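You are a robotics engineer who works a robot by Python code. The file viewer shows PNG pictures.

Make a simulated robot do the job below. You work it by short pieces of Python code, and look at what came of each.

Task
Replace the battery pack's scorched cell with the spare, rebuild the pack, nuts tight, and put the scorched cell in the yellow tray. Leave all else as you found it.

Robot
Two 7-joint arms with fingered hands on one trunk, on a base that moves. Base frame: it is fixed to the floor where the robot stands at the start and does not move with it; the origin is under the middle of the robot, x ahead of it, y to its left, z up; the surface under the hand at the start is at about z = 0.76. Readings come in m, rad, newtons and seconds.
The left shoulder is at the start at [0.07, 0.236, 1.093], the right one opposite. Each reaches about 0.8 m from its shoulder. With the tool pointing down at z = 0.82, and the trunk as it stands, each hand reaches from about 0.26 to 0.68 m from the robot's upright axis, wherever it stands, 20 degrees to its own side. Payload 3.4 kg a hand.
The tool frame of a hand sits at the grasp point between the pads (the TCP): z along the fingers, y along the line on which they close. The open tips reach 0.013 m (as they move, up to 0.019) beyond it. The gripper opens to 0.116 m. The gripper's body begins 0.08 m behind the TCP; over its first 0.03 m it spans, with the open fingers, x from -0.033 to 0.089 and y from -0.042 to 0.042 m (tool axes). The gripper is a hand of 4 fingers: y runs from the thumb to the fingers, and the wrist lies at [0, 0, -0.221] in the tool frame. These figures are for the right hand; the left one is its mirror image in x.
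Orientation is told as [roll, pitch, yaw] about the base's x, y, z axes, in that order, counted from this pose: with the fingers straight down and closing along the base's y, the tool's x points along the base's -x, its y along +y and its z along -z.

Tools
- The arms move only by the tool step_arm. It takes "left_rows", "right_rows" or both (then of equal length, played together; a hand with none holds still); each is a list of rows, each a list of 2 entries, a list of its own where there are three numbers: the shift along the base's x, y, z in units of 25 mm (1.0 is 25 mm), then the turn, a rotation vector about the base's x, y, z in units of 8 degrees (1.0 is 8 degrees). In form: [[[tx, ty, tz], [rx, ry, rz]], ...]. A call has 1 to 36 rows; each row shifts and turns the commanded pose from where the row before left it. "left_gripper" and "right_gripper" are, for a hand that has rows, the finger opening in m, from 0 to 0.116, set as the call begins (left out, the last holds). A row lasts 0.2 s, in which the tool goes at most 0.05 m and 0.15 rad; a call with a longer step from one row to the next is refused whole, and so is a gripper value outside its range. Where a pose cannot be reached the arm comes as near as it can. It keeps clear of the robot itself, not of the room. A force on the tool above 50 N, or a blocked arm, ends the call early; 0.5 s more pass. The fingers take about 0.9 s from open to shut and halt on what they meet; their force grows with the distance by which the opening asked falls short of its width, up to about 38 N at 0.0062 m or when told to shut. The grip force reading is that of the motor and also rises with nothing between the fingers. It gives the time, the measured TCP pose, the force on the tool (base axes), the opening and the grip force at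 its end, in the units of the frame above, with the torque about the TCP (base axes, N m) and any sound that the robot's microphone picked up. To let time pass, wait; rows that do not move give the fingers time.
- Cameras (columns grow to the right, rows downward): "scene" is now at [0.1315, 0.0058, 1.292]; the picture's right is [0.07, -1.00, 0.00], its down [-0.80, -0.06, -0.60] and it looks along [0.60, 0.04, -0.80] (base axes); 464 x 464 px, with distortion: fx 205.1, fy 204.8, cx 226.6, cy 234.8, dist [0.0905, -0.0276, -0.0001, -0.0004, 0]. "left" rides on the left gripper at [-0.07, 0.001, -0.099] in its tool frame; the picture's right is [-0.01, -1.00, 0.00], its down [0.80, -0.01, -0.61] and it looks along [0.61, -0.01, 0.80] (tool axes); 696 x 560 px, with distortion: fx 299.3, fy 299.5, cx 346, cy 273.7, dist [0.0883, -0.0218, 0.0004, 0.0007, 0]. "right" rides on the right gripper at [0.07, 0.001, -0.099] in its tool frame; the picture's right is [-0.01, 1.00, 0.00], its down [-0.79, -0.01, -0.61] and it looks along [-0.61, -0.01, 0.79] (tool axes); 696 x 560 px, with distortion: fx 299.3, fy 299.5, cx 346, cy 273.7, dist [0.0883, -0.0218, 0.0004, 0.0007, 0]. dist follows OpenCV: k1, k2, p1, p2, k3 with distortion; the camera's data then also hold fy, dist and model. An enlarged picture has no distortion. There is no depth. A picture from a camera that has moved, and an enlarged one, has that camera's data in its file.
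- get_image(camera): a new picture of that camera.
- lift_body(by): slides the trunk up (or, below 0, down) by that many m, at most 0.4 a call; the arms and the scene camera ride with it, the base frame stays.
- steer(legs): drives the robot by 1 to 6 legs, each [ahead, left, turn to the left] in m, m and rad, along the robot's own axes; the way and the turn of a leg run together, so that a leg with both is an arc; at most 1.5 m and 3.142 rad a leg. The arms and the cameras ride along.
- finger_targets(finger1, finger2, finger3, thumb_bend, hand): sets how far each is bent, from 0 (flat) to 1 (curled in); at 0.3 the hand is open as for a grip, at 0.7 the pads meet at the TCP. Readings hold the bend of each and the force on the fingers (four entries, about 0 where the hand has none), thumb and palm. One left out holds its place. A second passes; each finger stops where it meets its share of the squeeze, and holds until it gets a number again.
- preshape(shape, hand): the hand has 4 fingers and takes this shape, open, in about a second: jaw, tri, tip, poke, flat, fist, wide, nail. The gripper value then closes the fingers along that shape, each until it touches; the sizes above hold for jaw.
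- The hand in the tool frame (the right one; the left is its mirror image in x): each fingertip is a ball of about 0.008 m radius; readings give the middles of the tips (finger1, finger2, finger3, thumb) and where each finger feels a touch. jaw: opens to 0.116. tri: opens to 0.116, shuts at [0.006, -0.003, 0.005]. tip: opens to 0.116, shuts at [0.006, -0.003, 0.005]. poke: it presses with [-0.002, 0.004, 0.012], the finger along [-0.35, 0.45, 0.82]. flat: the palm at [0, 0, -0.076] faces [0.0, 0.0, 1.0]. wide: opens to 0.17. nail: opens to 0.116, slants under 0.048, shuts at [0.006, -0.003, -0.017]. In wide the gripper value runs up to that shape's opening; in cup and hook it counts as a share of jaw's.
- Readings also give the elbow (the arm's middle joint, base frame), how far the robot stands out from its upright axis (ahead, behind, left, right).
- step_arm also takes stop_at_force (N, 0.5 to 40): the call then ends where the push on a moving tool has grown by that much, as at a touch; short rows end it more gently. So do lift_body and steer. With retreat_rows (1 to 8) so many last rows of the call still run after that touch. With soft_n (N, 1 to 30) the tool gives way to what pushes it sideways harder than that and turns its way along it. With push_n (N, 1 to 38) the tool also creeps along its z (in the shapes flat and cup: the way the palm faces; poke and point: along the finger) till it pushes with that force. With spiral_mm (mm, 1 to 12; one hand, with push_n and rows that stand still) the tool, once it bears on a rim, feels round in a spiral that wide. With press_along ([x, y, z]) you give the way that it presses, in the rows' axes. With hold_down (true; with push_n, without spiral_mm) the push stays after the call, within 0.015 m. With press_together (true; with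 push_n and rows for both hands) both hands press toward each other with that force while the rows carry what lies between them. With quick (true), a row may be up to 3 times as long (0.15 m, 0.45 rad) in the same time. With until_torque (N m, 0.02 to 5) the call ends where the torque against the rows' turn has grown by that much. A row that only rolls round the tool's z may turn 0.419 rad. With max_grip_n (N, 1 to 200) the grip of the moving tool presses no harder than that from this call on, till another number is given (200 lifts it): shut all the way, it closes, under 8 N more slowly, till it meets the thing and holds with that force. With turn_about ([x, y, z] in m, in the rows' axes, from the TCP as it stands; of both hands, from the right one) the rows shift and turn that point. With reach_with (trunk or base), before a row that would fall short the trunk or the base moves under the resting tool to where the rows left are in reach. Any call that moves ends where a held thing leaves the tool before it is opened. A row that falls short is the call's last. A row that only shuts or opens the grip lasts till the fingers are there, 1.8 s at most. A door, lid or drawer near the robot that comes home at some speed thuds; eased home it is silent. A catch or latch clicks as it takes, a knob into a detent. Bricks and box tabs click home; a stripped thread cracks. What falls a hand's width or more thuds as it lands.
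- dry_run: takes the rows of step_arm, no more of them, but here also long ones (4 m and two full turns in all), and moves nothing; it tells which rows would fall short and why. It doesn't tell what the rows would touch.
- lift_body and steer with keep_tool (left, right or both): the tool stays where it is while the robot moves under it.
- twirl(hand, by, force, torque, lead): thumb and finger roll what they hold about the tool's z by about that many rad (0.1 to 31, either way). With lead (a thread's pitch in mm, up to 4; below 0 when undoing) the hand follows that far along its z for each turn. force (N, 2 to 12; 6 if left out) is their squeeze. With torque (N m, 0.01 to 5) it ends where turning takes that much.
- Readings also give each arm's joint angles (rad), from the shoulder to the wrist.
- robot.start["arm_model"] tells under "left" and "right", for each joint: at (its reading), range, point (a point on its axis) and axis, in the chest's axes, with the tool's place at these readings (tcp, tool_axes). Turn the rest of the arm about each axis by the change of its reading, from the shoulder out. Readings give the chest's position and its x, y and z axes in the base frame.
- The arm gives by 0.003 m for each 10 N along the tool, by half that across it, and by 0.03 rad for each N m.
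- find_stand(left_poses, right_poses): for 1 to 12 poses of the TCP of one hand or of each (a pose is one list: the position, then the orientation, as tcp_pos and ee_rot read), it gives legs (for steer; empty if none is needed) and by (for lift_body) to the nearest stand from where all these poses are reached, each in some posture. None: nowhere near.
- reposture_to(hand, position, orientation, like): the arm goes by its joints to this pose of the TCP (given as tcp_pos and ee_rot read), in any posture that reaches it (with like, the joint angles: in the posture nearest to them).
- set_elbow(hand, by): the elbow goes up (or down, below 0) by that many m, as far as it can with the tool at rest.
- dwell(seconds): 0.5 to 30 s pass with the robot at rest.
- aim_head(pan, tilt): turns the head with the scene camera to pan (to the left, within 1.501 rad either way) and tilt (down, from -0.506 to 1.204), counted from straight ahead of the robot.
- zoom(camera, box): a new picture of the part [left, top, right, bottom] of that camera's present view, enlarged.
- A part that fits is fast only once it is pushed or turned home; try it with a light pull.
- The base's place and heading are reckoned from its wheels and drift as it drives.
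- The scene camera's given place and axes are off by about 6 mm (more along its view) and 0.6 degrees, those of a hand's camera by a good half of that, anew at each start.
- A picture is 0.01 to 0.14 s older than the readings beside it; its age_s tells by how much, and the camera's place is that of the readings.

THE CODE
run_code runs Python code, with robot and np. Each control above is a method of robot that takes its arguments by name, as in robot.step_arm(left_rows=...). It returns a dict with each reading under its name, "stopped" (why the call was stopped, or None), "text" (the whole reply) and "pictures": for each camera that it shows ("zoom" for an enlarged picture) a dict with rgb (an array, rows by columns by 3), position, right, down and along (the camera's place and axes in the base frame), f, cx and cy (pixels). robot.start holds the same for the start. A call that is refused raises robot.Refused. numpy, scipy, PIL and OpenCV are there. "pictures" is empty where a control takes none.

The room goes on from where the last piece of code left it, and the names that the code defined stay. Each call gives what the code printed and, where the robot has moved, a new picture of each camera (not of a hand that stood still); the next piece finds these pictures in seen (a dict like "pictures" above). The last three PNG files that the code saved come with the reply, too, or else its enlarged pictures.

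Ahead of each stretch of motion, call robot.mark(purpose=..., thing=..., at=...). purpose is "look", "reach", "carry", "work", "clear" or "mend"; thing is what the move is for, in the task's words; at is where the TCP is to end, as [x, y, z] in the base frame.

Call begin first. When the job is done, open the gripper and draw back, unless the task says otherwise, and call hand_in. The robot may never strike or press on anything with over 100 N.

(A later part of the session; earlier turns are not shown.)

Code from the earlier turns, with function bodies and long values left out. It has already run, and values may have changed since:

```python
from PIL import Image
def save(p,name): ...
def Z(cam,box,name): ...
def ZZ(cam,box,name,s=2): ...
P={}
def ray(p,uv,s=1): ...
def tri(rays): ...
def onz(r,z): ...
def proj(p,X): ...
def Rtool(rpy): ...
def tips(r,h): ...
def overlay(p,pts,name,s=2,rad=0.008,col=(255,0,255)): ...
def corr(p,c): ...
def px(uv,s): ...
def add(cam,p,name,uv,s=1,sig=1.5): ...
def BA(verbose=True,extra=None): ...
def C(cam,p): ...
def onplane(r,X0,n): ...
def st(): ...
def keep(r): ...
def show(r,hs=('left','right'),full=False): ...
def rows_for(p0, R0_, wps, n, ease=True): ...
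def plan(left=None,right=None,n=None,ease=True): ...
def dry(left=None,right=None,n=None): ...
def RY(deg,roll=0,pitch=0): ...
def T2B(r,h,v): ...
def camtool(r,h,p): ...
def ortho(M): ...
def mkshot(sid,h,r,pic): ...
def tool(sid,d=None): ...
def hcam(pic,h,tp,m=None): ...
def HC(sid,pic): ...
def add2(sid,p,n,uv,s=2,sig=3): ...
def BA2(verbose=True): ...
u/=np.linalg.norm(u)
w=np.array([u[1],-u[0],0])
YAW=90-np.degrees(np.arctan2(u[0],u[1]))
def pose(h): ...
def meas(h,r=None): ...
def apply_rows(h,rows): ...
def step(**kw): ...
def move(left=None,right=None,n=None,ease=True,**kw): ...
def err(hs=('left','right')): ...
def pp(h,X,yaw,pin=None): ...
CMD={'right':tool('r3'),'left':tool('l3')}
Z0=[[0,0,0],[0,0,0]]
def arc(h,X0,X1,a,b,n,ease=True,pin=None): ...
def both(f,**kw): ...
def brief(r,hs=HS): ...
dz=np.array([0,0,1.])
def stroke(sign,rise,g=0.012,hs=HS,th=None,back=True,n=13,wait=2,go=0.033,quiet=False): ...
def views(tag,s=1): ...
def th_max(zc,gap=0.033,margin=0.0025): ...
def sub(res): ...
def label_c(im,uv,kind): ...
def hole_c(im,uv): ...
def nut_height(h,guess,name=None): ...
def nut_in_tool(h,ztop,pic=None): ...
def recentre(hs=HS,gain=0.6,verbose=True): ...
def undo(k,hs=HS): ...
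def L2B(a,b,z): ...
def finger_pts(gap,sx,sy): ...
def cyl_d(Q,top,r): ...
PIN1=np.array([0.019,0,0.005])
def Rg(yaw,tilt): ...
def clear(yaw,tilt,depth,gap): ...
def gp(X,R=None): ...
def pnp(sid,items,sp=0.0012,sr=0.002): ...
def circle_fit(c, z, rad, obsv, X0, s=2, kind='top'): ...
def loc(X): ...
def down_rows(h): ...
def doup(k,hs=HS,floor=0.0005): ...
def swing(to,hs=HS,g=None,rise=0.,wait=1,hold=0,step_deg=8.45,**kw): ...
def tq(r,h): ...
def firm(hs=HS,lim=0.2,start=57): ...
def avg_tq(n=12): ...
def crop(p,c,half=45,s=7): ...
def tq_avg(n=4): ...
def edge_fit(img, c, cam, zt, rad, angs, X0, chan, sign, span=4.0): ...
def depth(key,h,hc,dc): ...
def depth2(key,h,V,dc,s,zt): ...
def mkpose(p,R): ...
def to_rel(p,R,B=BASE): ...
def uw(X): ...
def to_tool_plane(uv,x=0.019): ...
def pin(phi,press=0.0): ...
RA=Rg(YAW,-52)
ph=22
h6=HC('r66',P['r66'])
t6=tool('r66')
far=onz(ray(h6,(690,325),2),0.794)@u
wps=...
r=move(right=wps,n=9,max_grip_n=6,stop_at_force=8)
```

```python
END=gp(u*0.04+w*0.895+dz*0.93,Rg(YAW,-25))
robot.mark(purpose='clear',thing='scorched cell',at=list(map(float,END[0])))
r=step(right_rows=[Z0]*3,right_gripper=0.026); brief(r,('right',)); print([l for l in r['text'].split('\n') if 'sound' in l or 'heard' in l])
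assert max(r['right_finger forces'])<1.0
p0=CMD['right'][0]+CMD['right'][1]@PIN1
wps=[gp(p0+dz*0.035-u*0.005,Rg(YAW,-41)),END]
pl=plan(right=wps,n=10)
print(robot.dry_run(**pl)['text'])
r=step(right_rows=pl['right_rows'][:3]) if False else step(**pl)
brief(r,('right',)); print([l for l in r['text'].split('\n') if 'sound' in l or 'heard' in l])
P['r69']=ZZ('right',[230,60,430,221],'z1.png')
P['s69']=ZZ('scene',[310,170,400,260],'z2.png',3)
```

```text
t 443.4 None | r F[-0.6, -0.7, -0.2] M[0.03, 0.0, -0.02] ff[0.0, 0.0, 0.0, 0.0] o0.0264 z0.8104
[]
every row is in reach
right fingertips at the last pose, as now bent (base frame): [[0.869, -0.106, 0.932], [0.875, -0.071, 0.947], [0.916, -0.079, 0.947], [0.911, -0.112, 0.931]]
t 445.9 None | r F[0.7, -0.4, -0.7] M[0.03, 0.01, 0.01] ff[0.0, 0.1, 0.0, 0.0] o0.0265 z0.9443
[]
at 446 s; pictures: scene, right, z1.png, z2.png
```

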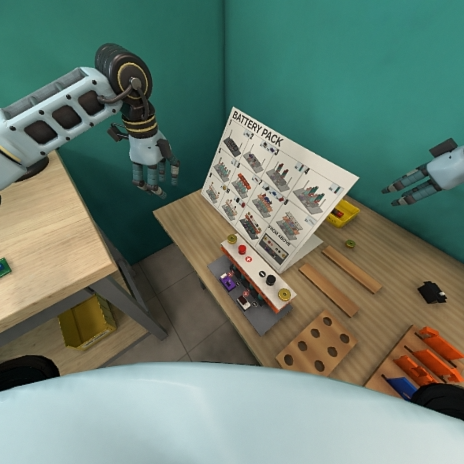

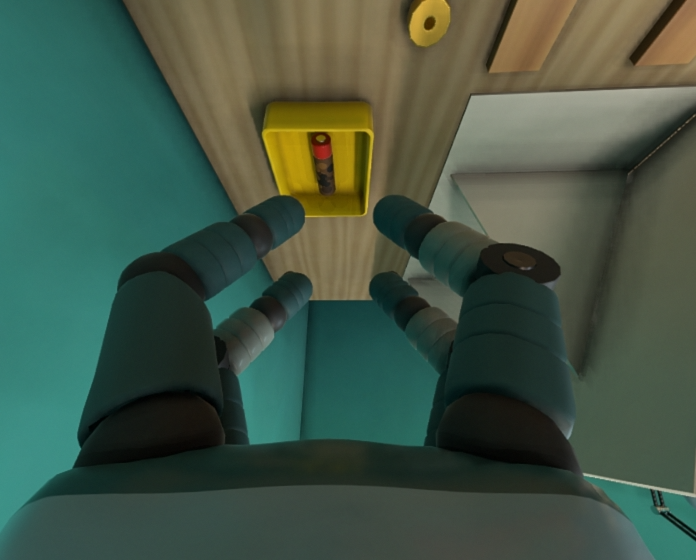

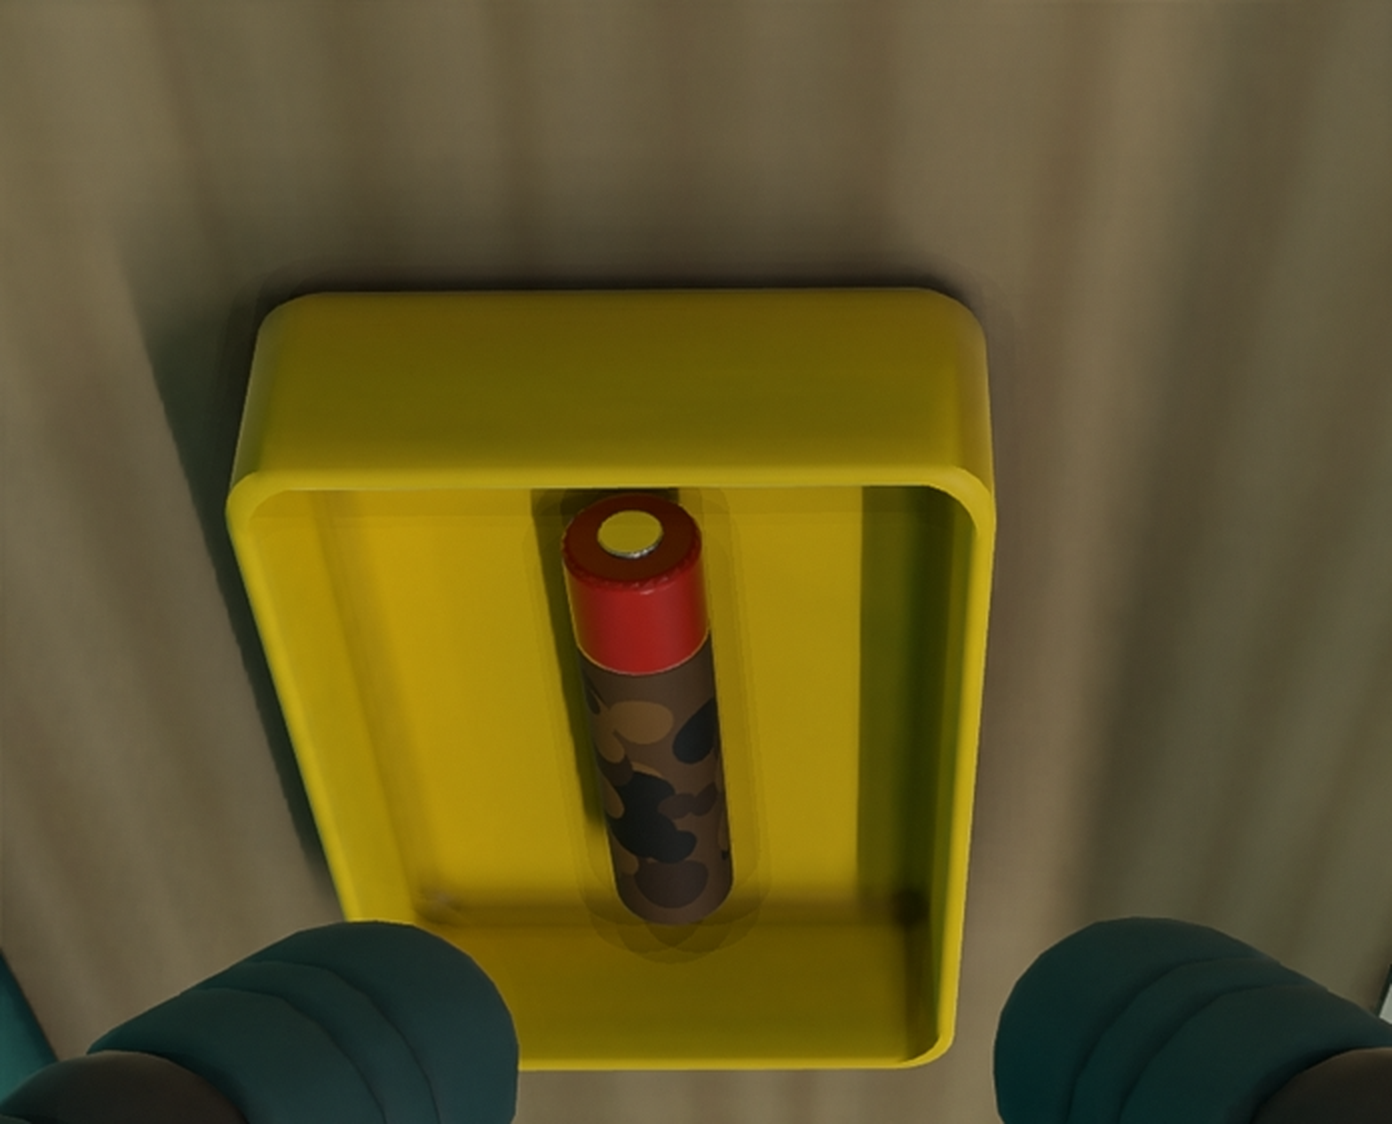

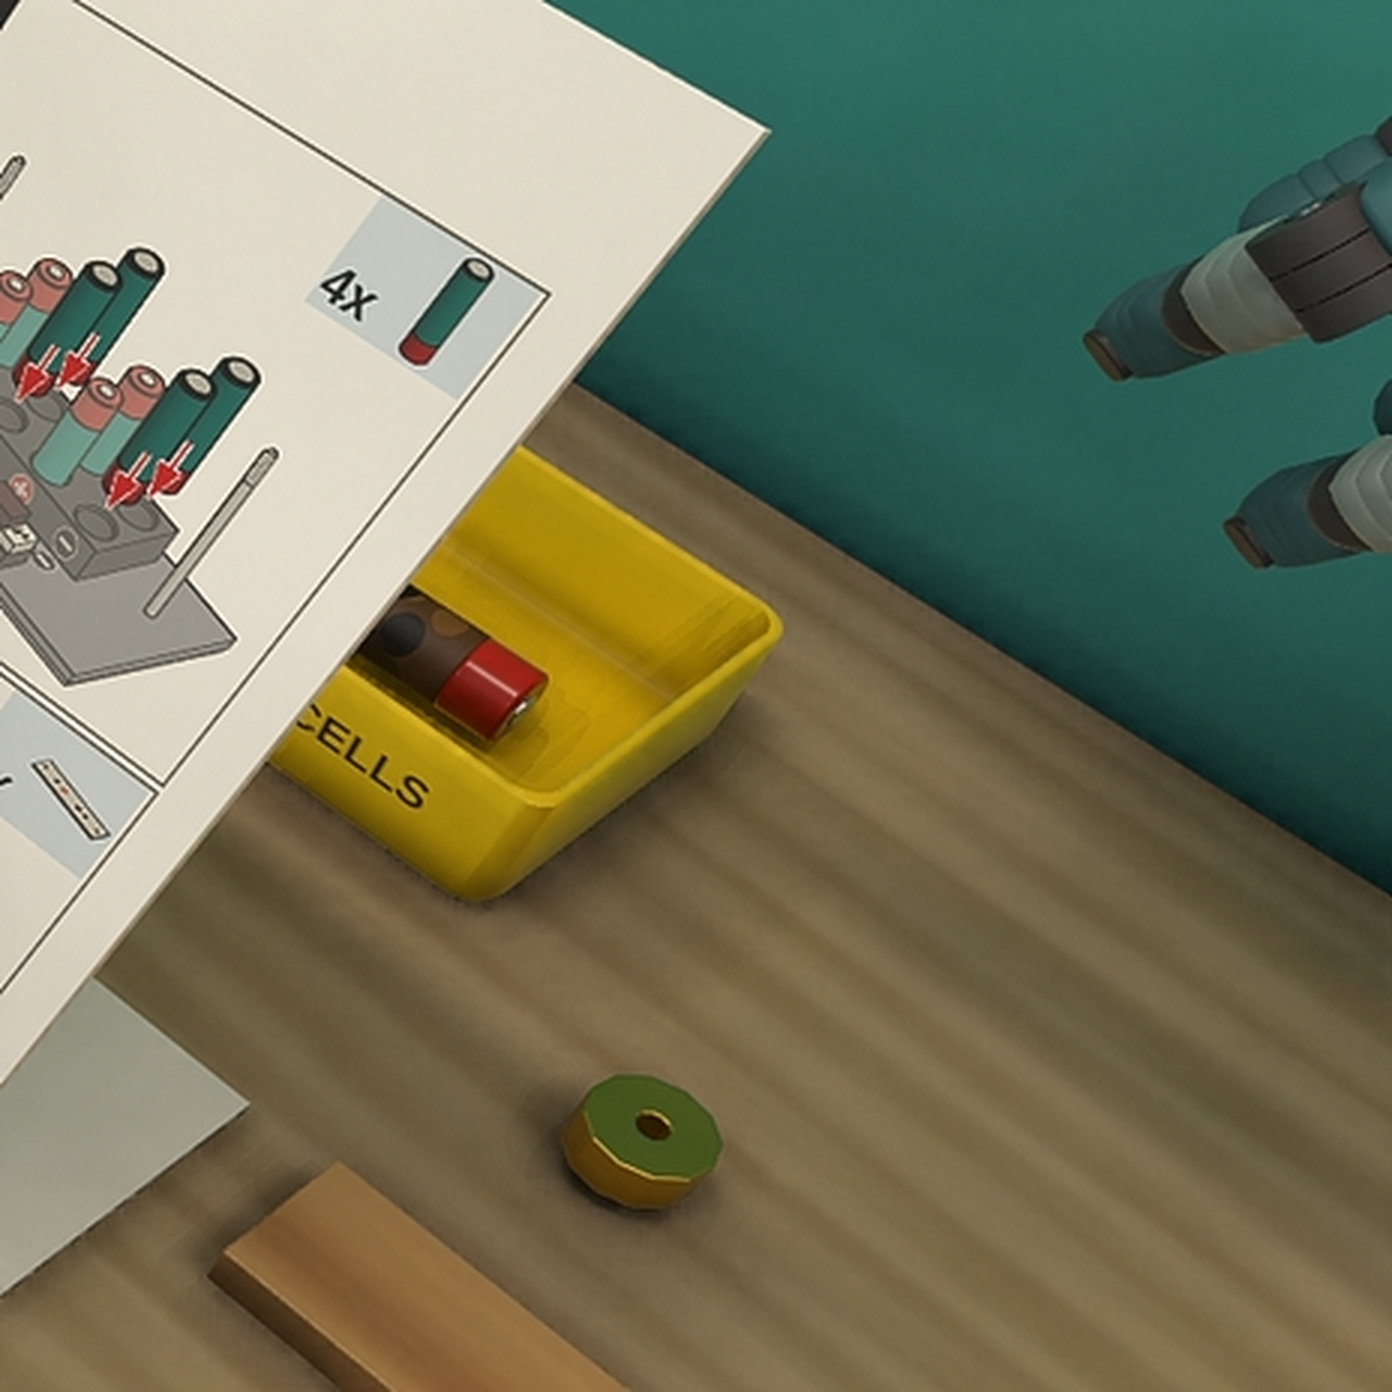

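```python
P['s70']=ZZ('scene',[190,210,320,340],'z1.png',3)
P['l70']=ZZ('left',[210,260,390,460],'z2.png')
r=robot.get_image(camera='scene'); Image.fromarray(r['pictures']['scene']['rgb']).resize((1392,1392),Image.LANCZOS).save('z3.png')
```

```text
at 446 s; pictures: z1.png, z2.png, z3.png
```

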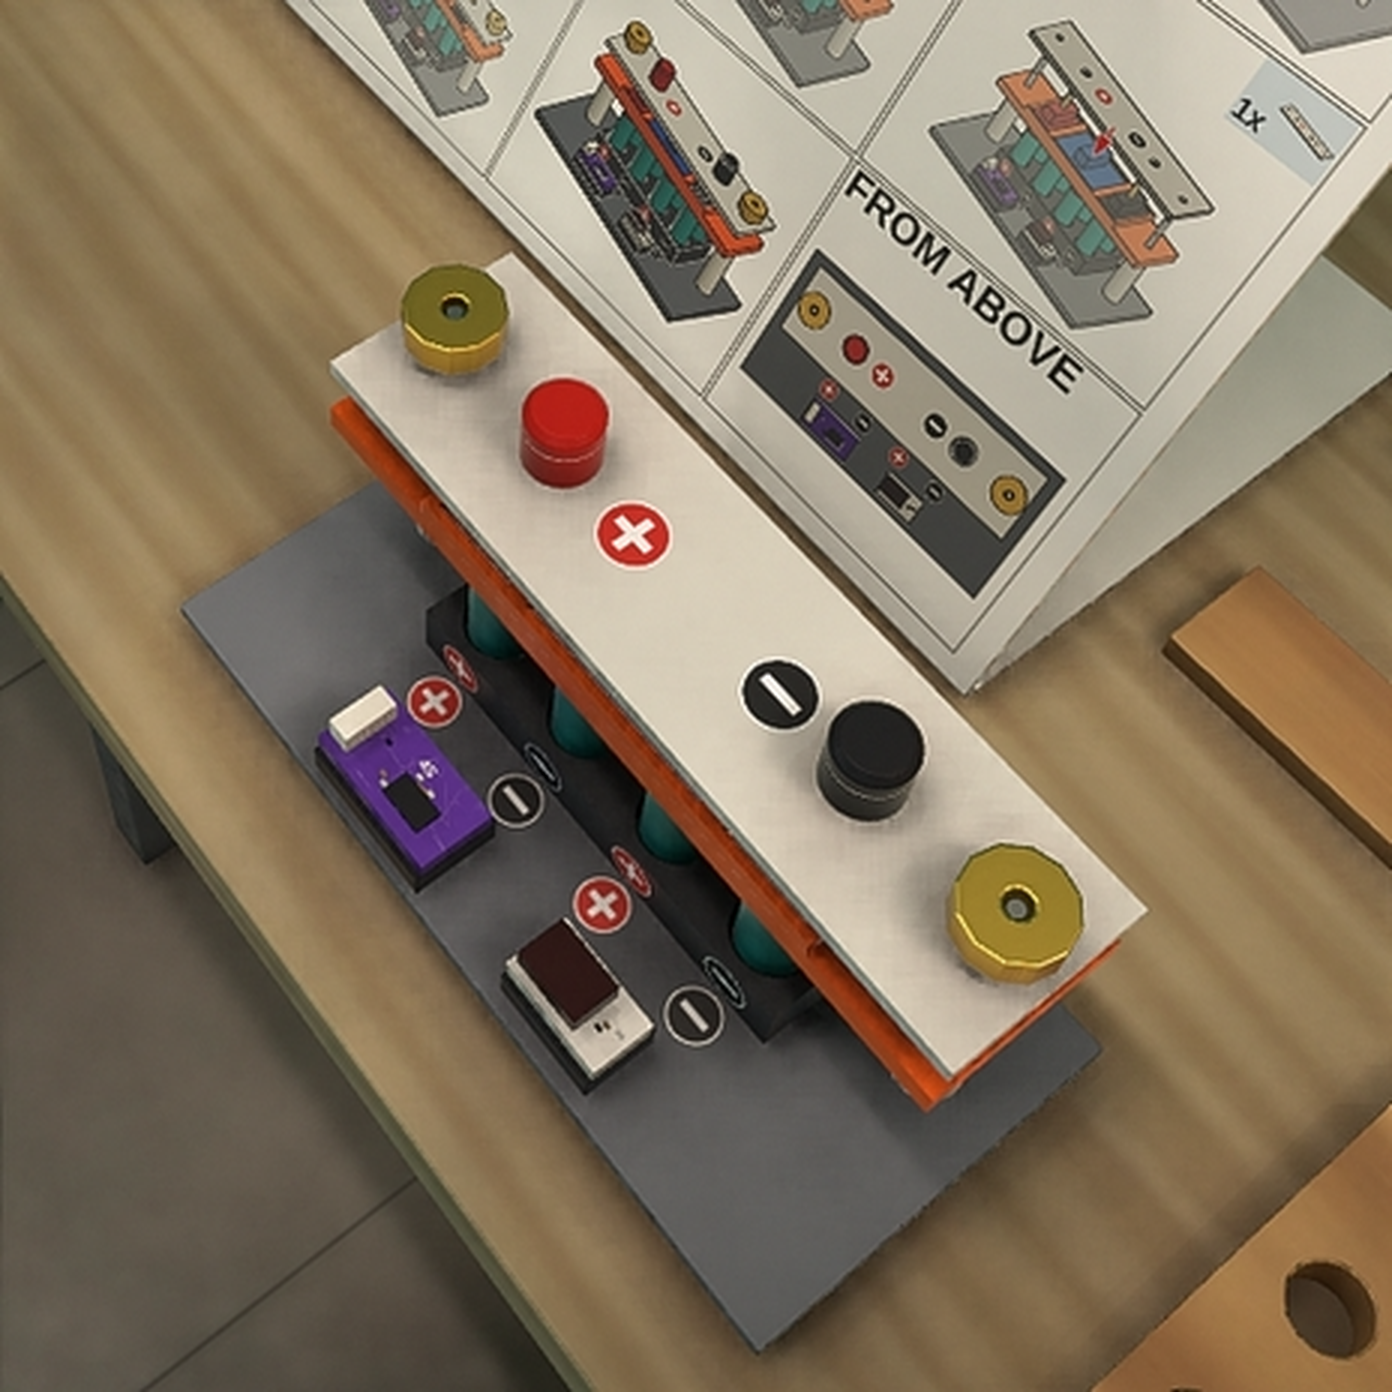

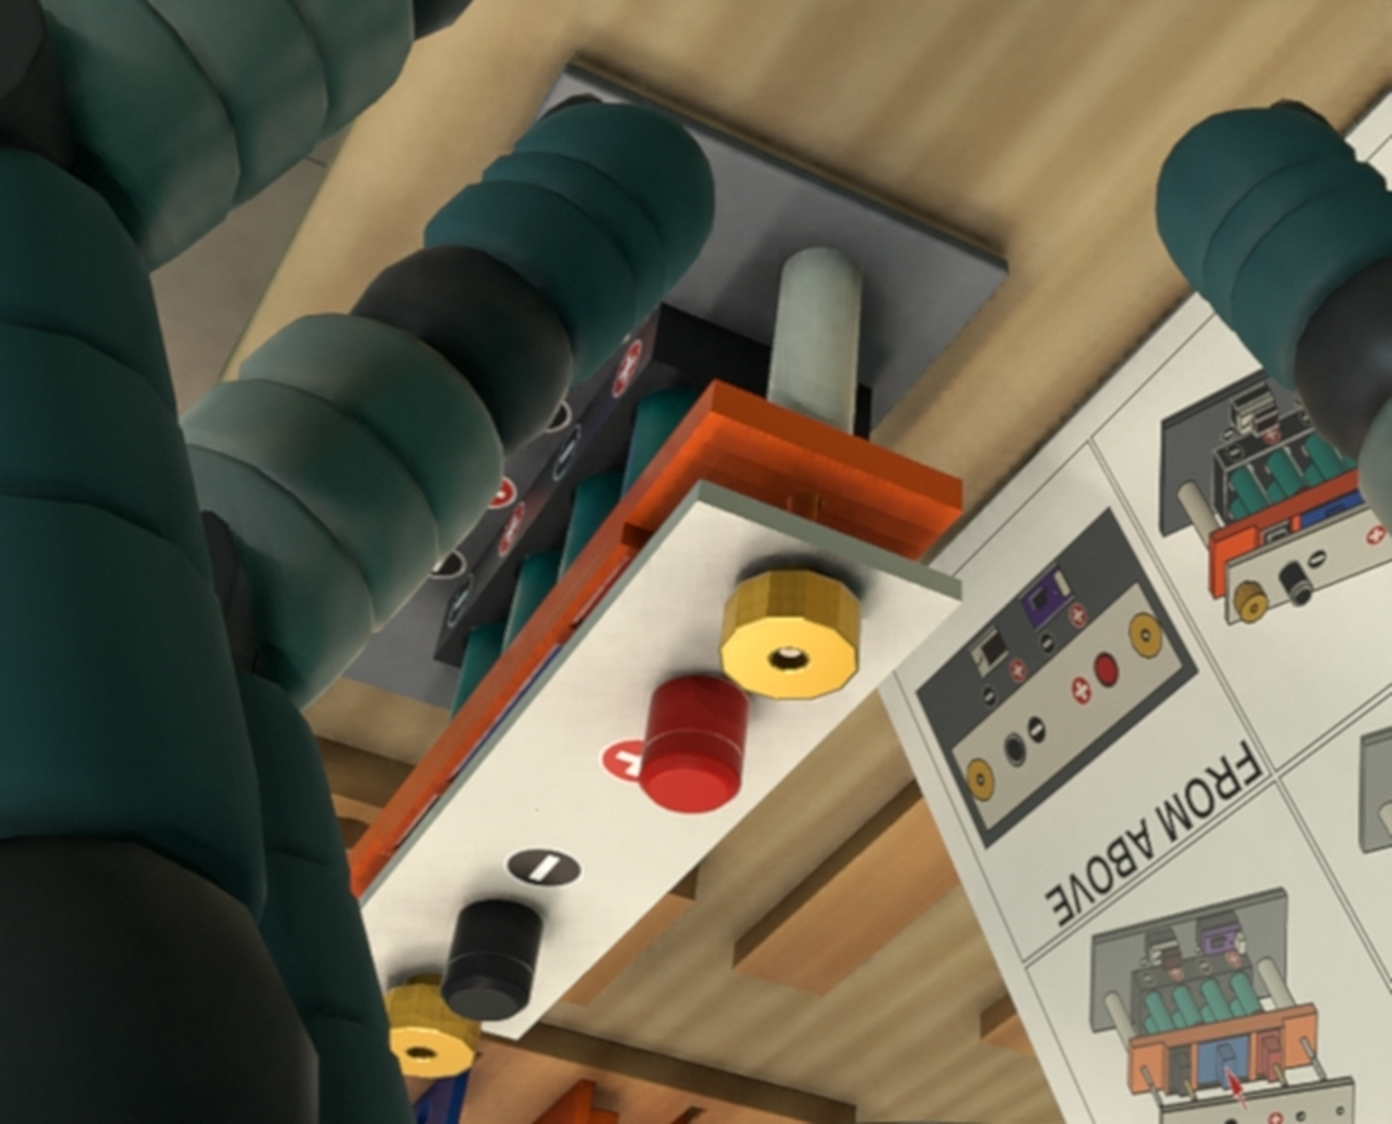

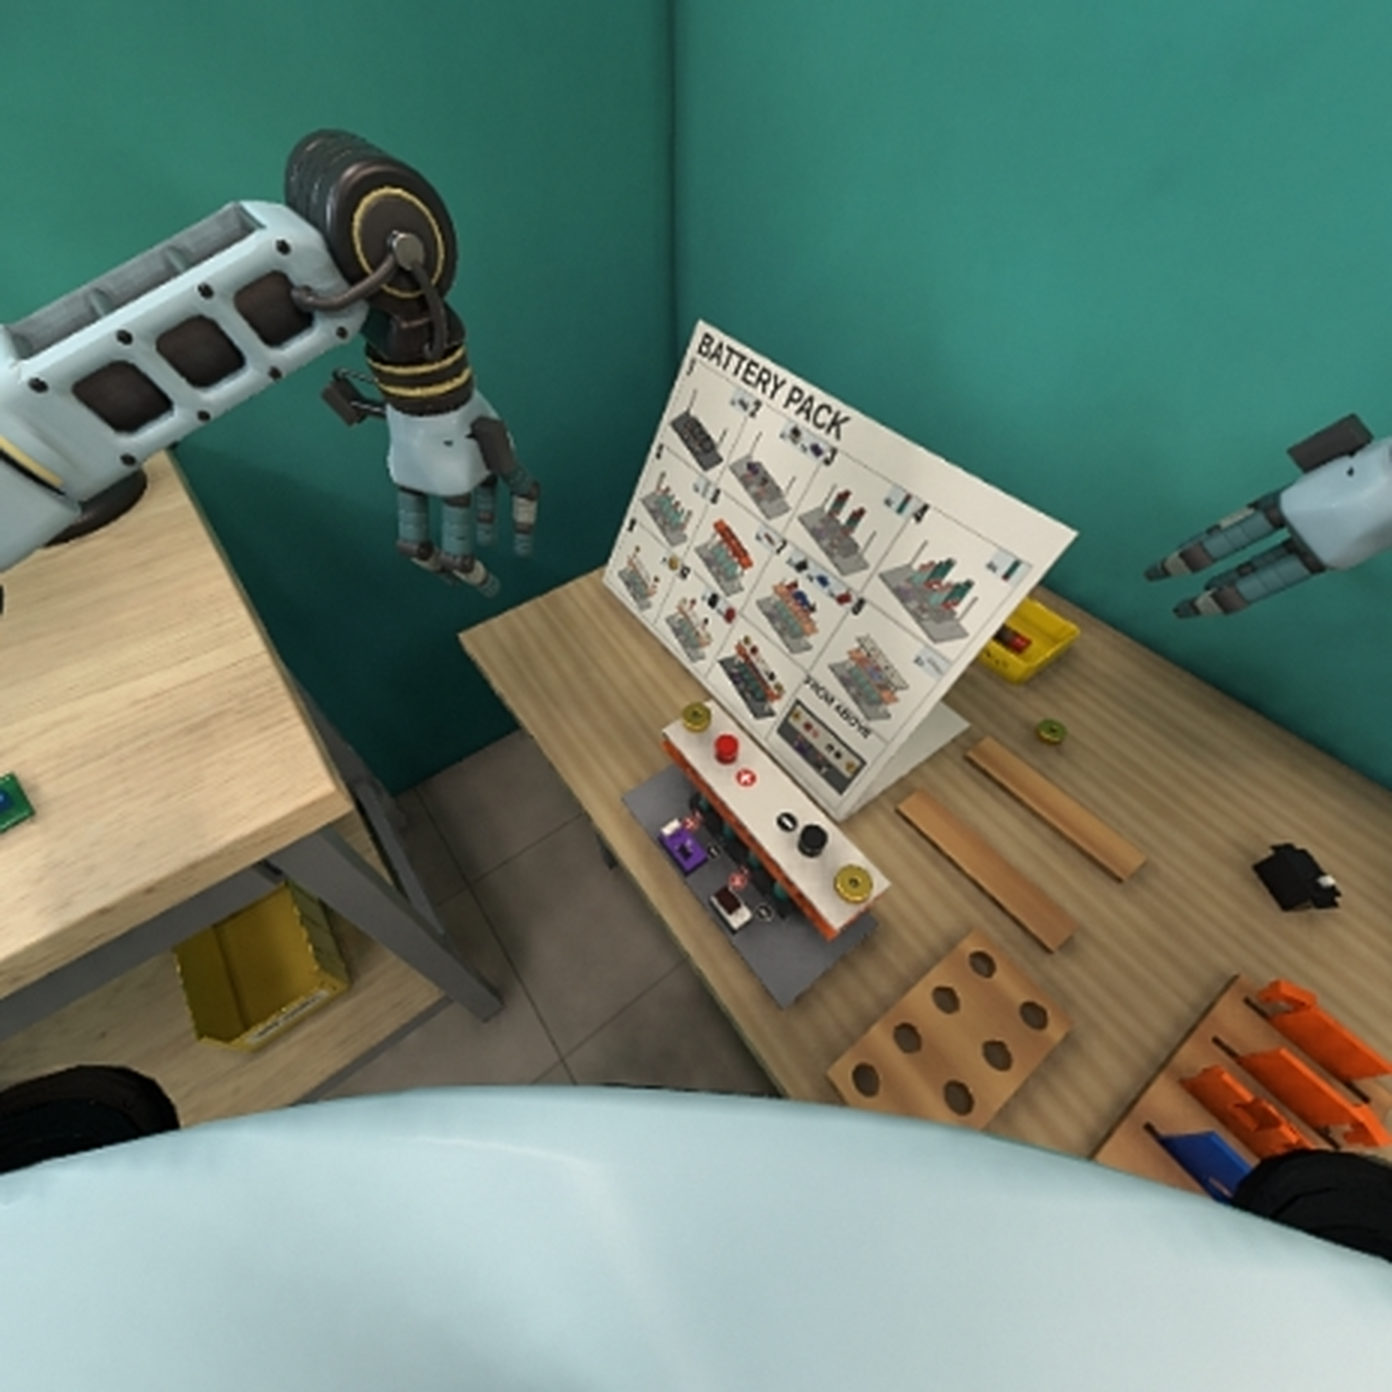

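Request:
hand_in()

```text
Handed in.
```

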